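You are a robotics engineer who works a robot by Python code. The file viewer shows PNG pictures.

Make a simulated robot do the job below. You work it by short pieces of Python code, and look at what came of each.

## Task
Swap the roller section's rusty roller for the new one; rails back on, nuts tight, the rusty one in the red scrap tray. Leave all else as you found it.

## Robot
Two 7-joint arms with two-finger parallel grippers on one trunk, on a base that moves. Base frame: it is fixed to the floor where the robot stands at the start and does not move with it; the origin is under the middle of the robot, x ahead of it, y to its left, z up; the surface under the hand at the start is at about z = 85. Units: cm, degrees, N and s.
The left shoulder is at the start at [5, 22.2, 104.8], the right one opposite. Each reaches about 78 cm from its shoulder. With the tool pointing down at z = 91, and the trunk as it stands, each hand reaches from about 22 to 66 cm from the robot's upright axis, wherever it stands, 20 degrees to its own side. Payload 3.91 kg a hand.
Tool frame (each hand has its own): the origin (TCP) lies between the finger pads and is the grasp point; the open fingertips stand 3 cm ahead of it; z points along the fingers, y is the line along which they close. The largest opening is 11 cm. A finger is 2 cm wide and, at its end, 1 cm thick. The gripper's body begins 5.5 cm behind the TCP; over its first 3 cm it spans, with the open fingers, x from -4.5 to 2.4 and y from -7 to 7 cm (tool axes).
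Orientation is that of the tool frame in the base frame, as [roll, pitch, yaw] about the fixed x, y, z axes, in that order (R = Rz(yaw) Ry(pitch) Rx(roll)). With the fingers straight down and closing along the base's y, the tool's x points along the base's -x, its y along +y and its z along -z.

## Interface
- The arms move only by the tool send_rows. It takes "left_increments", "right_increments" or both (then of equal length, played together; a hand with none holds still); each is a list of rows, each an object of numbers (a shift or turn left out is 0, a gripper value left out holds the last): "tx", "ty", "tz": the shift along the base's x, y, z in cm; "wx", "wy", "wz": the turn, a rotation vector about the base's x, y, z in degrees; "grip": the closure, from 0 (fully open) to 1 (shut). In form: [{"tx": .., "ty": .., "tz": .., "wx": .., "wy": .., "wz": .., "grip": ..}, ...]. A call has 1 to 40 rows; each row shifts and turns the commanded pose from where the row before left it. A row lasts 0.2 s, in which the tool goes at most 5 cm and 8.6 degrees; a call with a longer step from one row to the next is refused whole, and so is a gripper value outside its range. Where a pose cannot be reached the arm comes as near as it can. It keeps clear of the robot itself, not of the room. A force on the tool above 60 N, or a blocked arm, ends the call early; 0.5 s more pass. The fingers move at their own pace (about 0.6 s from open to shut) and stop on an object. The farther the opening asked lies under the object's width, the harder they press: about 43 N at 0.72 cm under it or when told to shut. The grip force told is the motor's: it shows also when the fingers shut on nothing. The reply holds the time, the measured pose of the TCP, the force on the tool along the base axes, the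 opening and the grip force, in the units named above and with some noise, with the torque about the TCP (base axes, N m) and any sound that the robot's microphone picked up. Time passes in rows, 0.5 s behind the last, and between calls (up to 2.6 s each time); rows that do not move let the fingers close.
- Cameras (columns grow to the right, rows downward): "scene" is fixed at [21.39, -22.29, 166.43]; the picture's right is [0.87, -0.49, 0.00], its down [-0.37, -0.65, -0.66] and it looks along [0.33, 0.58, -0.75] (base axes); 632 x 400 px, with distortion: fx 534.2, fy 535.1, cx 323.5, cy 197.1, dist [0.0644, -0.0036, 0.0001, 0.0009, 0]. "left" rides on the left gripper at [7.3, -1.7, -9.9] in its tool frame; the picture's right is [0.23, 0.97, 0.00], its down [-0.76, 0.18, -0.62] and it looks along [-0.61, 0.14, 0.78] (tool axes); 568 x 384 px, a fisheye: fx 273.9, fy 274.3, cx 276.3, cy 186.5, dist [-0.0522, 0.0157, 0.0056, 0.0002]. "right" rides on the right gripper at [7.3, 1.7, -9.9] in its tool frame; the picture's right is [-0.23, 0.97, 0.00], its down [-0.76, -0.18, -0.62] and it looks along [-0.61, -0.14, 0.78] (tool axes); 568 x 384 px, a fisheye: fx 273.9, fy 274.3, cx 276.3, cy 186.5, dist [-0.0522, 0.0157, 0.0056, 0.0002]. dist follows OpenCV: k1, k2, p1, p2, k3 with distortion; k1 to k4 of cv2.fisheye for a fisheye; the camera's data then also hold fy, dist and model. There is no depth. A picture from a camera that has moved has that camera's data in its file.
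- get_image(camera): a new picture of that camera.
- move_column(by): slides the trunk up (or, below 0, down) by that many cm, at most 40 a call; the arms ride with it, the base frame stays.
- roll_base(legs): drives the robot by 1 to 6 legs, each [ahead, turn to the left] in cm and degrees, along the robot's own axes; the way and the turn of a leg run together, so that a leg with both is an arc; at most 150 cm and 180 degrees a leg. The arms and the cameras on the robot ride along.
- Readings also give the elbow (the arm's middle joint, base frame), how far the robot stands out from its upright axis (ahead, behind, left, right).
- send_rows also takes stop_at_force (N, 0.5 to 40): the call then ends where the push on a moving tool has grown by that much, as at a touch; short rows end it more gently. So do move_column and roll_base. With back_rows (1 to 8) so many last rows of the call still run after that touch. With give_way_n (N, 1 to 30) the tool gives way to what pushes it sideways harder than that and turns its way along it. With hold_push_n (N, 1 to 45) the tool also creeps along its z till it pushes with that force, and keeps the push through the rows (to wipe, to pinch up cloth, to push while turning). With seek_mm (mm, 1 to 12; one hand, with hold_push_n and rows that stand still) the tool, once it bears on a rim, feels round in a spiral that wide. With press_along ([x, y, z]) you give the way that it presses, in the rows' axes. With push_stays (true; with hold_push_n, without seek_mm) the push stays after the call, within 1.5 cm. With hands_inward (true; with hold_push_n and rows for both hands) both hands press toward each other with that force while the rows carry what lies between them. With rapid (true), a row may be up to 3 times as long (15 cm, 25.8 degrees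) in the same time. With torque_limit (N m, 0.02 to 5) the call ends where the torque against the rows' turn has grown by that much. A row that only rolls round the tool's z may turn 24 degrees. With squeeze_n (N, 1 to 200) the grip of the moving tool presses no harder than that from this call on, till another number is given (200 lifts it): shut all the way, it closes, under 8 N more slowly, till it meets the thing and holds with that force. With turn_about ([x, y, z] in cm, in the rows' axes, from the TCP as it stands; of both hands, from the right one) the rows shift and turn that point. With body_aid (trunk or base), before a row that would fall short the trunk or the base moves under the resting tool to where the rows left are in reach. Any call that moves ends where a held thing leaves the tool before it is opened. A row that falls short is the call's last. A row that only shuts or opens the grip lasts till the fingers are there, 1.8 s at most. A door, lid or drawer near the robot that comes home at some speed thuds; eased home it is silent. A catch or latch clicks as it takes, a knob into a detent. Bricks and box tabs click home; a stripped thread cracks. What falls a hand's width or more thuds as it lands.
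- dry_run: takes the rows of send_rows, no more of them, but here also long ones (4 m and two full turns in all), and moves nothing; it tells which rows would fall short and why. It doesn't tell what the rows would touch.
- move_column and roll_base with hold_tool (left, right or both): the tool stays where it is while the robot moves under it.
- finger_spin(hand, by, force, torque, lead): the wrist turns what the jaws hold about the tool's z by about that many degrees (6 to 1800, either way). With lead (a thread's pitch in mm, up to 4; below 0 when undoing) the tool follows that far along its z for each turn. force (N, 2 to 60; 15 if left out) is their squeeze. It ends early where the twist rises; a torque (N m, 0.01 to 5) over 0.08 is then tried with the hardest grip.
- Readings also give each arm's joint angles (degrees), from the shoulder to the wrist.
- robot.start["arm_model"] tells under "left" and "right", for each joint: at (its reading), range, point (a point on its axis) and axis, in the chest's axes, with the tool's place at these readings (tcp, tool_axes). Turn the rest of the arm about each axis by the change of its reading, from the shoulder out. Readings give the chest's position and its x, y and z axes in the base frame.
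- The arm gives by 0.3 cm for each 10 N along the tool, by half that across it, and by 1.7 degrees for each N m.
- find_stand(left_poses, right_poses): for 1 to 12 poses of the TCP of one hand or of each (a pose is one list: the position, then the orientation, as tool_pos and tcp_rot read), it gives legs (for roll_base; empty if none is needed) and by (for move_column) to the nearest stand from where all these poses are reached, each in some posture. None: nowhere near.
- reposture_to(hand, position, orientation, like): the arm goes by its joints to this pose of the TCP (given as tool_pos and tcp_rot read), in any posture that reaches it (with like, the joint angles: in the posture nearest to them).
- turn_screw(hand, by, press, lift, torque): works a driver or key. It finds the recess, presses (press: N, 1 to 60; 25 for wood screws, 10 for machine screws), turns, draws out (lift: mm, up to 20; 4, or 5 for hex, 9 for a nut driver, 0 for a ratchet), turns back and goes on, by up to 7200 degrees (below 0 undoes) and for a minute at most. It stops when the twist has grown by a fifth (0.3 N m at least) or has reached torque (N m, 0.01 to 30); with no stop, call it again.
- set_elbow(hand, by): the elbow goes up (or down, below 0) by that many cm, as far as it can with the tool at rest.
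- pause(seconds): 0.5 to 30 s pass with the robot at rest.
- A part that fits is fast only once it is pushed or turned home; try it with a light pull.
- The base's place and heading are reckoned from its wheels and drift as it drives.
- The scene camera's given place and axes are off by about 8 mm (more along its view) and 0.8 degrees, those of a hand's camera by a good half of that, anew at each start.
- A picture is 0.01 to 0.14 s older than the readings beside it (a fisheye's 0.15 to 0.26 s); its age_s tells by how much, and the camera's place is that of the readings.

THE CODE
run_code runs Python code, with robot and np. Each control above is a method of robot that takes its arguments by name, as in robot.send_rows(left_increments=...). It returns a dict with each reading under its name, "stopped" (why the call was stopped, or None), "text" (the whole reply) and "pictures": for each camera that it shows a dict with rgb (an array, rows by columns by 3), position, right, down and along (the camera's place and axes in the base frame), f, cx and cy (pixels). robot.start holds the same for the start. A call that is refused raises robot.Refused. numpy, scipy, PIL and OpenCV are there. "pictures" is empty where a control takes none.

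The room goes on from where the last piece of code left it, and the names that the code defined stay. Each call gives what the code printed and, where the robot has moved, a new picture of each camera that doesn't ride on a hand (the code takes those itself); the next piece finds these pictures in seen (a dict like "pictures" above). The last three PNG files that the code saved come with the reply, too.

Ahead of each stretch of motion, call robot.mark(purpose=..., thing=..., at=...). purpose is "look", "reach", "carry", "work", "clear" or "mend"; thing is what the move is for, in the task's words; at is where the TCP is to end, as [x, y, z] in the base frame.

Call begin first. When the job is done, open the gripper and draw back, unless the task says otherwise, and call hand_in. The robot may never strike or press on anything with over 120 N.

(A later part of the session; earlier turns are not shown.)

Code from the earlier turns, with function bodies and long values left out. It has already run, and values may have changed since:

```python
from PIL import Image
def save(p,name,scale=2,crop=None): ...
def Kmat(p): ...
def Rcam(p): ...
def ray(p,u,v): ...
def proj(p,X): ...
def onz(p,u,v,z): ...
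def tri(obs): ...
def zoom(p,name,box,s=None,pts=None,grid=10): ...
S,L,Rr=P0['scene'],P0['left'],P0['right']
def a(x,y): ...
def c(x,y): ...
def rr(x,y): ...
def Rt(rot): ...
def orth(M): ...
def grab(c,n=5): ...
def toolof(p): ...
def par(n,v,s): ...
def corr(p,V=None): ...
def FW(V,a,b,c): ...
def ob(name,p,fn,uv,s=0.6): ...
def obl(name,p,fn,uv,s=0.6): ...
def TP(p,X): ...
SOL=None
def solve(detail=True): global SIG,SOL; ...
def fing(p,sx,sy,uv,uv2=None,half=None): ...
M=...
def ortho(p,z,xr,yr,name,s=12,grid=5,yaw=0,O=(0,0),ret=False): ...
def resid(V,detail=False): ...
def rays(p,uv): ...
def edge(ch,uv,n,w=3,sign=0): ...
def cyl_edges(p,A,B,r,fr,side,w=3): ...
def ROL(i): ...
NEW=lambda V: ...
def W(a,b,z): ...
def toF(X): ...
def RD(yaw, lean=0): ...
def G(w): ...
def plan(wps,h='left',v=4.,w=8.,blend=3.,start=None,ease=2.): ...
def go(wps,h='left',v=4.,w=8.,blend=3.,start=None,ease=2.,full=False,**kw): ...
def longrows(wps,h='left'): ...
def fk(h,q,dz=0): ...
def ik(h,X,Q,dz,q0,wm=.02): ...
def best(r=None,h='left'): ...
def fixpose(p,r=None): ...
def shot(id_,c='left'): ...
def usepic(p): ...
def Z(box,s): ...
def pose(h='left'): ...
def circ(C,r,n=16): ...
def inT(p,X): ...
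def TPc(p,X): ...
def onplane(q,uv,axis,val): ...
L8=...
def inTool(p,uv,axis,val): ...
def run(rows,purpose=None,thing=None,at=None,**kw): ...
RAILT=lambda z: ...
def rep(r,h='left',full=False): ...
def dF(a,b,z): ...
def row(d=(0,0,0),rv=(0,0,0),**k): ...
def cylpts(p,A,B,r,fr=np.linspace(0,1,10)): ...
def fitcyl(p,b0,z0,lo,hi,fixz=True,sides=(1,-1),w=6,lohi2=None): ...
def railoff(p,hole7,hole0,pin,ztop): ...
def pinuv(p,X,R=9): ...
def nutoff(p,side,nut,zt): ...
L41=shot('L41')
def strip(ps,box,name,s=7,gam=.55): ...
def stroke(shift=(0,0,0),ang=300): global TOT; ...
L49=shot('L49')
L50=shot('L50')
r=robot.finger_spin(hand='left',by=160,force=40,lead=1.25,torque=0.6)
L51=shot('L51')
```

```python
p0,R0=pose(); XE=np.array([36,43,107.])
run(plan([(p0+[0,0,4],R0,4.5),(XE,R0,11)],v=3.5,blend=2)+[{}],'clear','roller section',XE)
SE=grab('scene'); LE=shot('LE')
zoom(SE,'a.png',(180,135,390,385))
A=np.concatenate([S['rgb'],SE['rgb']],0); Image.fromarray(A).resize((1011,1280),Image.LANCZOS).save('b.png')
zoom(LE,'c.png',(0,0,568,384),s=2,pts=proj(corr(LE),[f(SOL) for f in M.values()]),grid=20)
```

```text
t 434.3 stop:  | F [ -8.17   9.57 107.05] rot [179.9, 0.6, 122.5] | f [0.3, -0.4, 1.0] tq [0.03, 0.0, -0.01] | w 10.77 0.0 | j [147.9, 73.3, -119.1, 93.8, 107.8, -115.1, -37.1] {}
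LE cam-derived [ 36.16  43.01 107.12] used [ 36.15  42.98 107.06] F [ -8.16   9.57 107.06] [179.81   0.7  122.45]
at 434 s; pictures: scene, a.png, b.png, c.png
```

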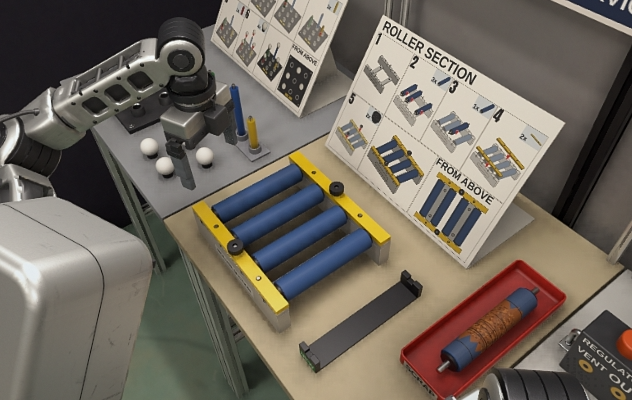

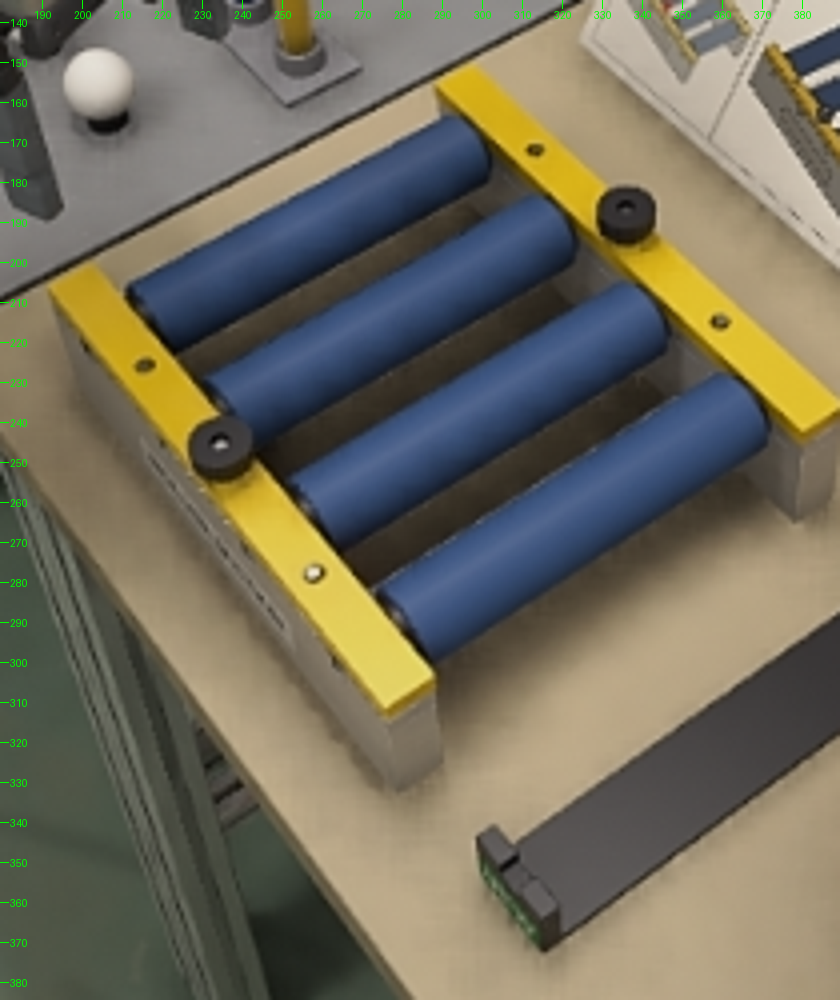

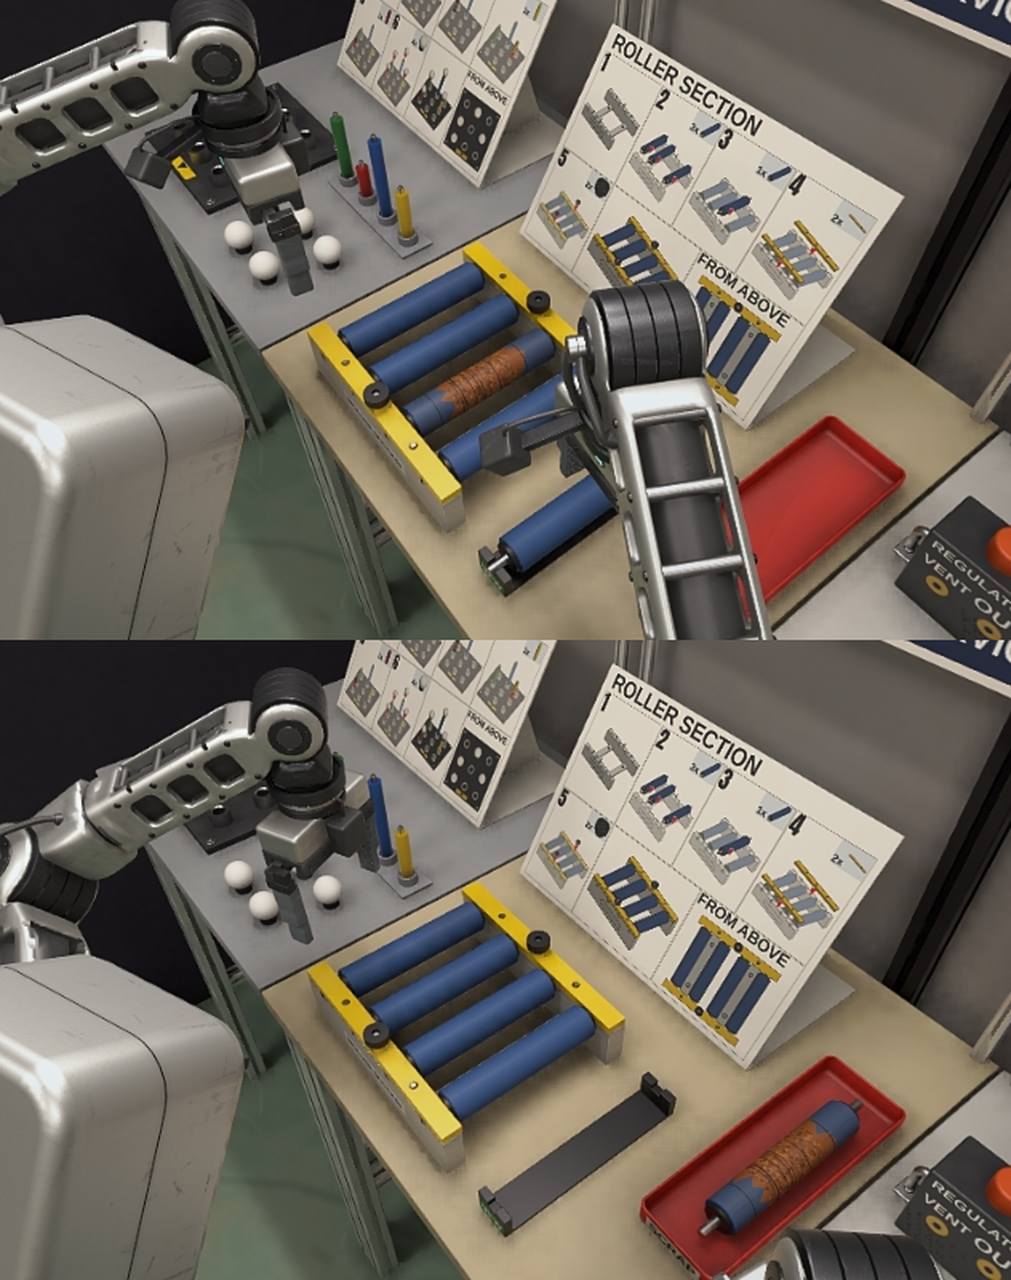

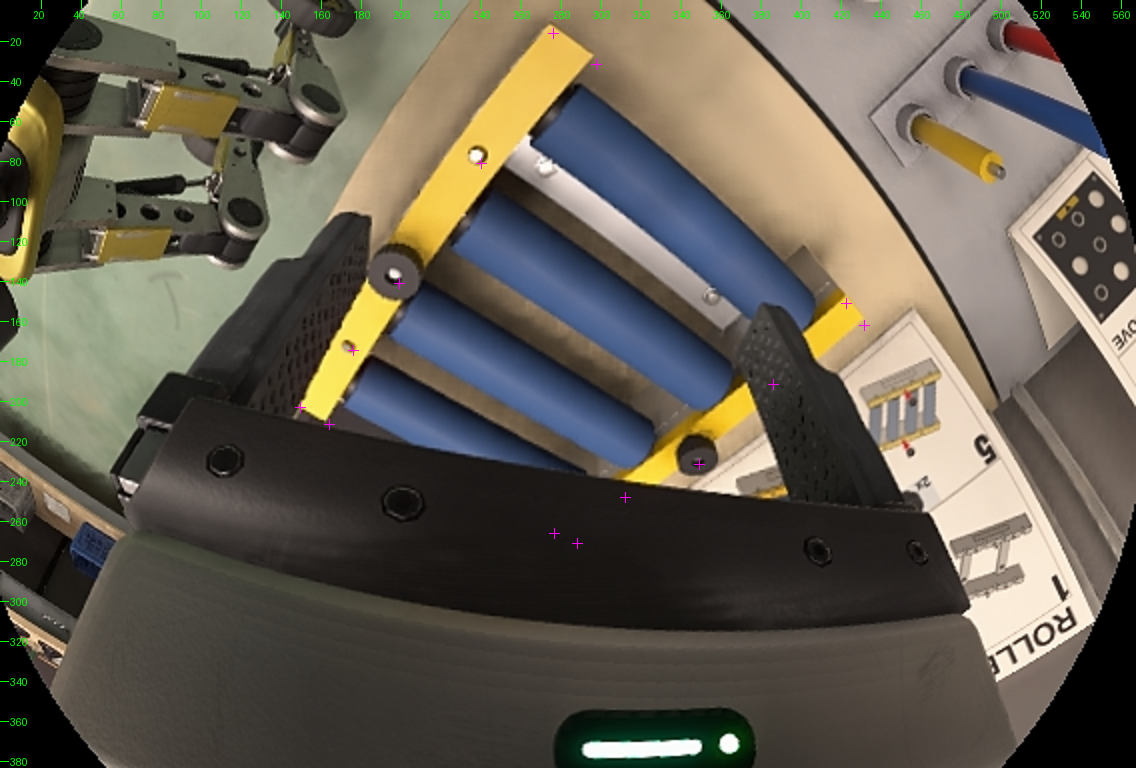

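Request:
hand_in()

```text
Handed in.
```

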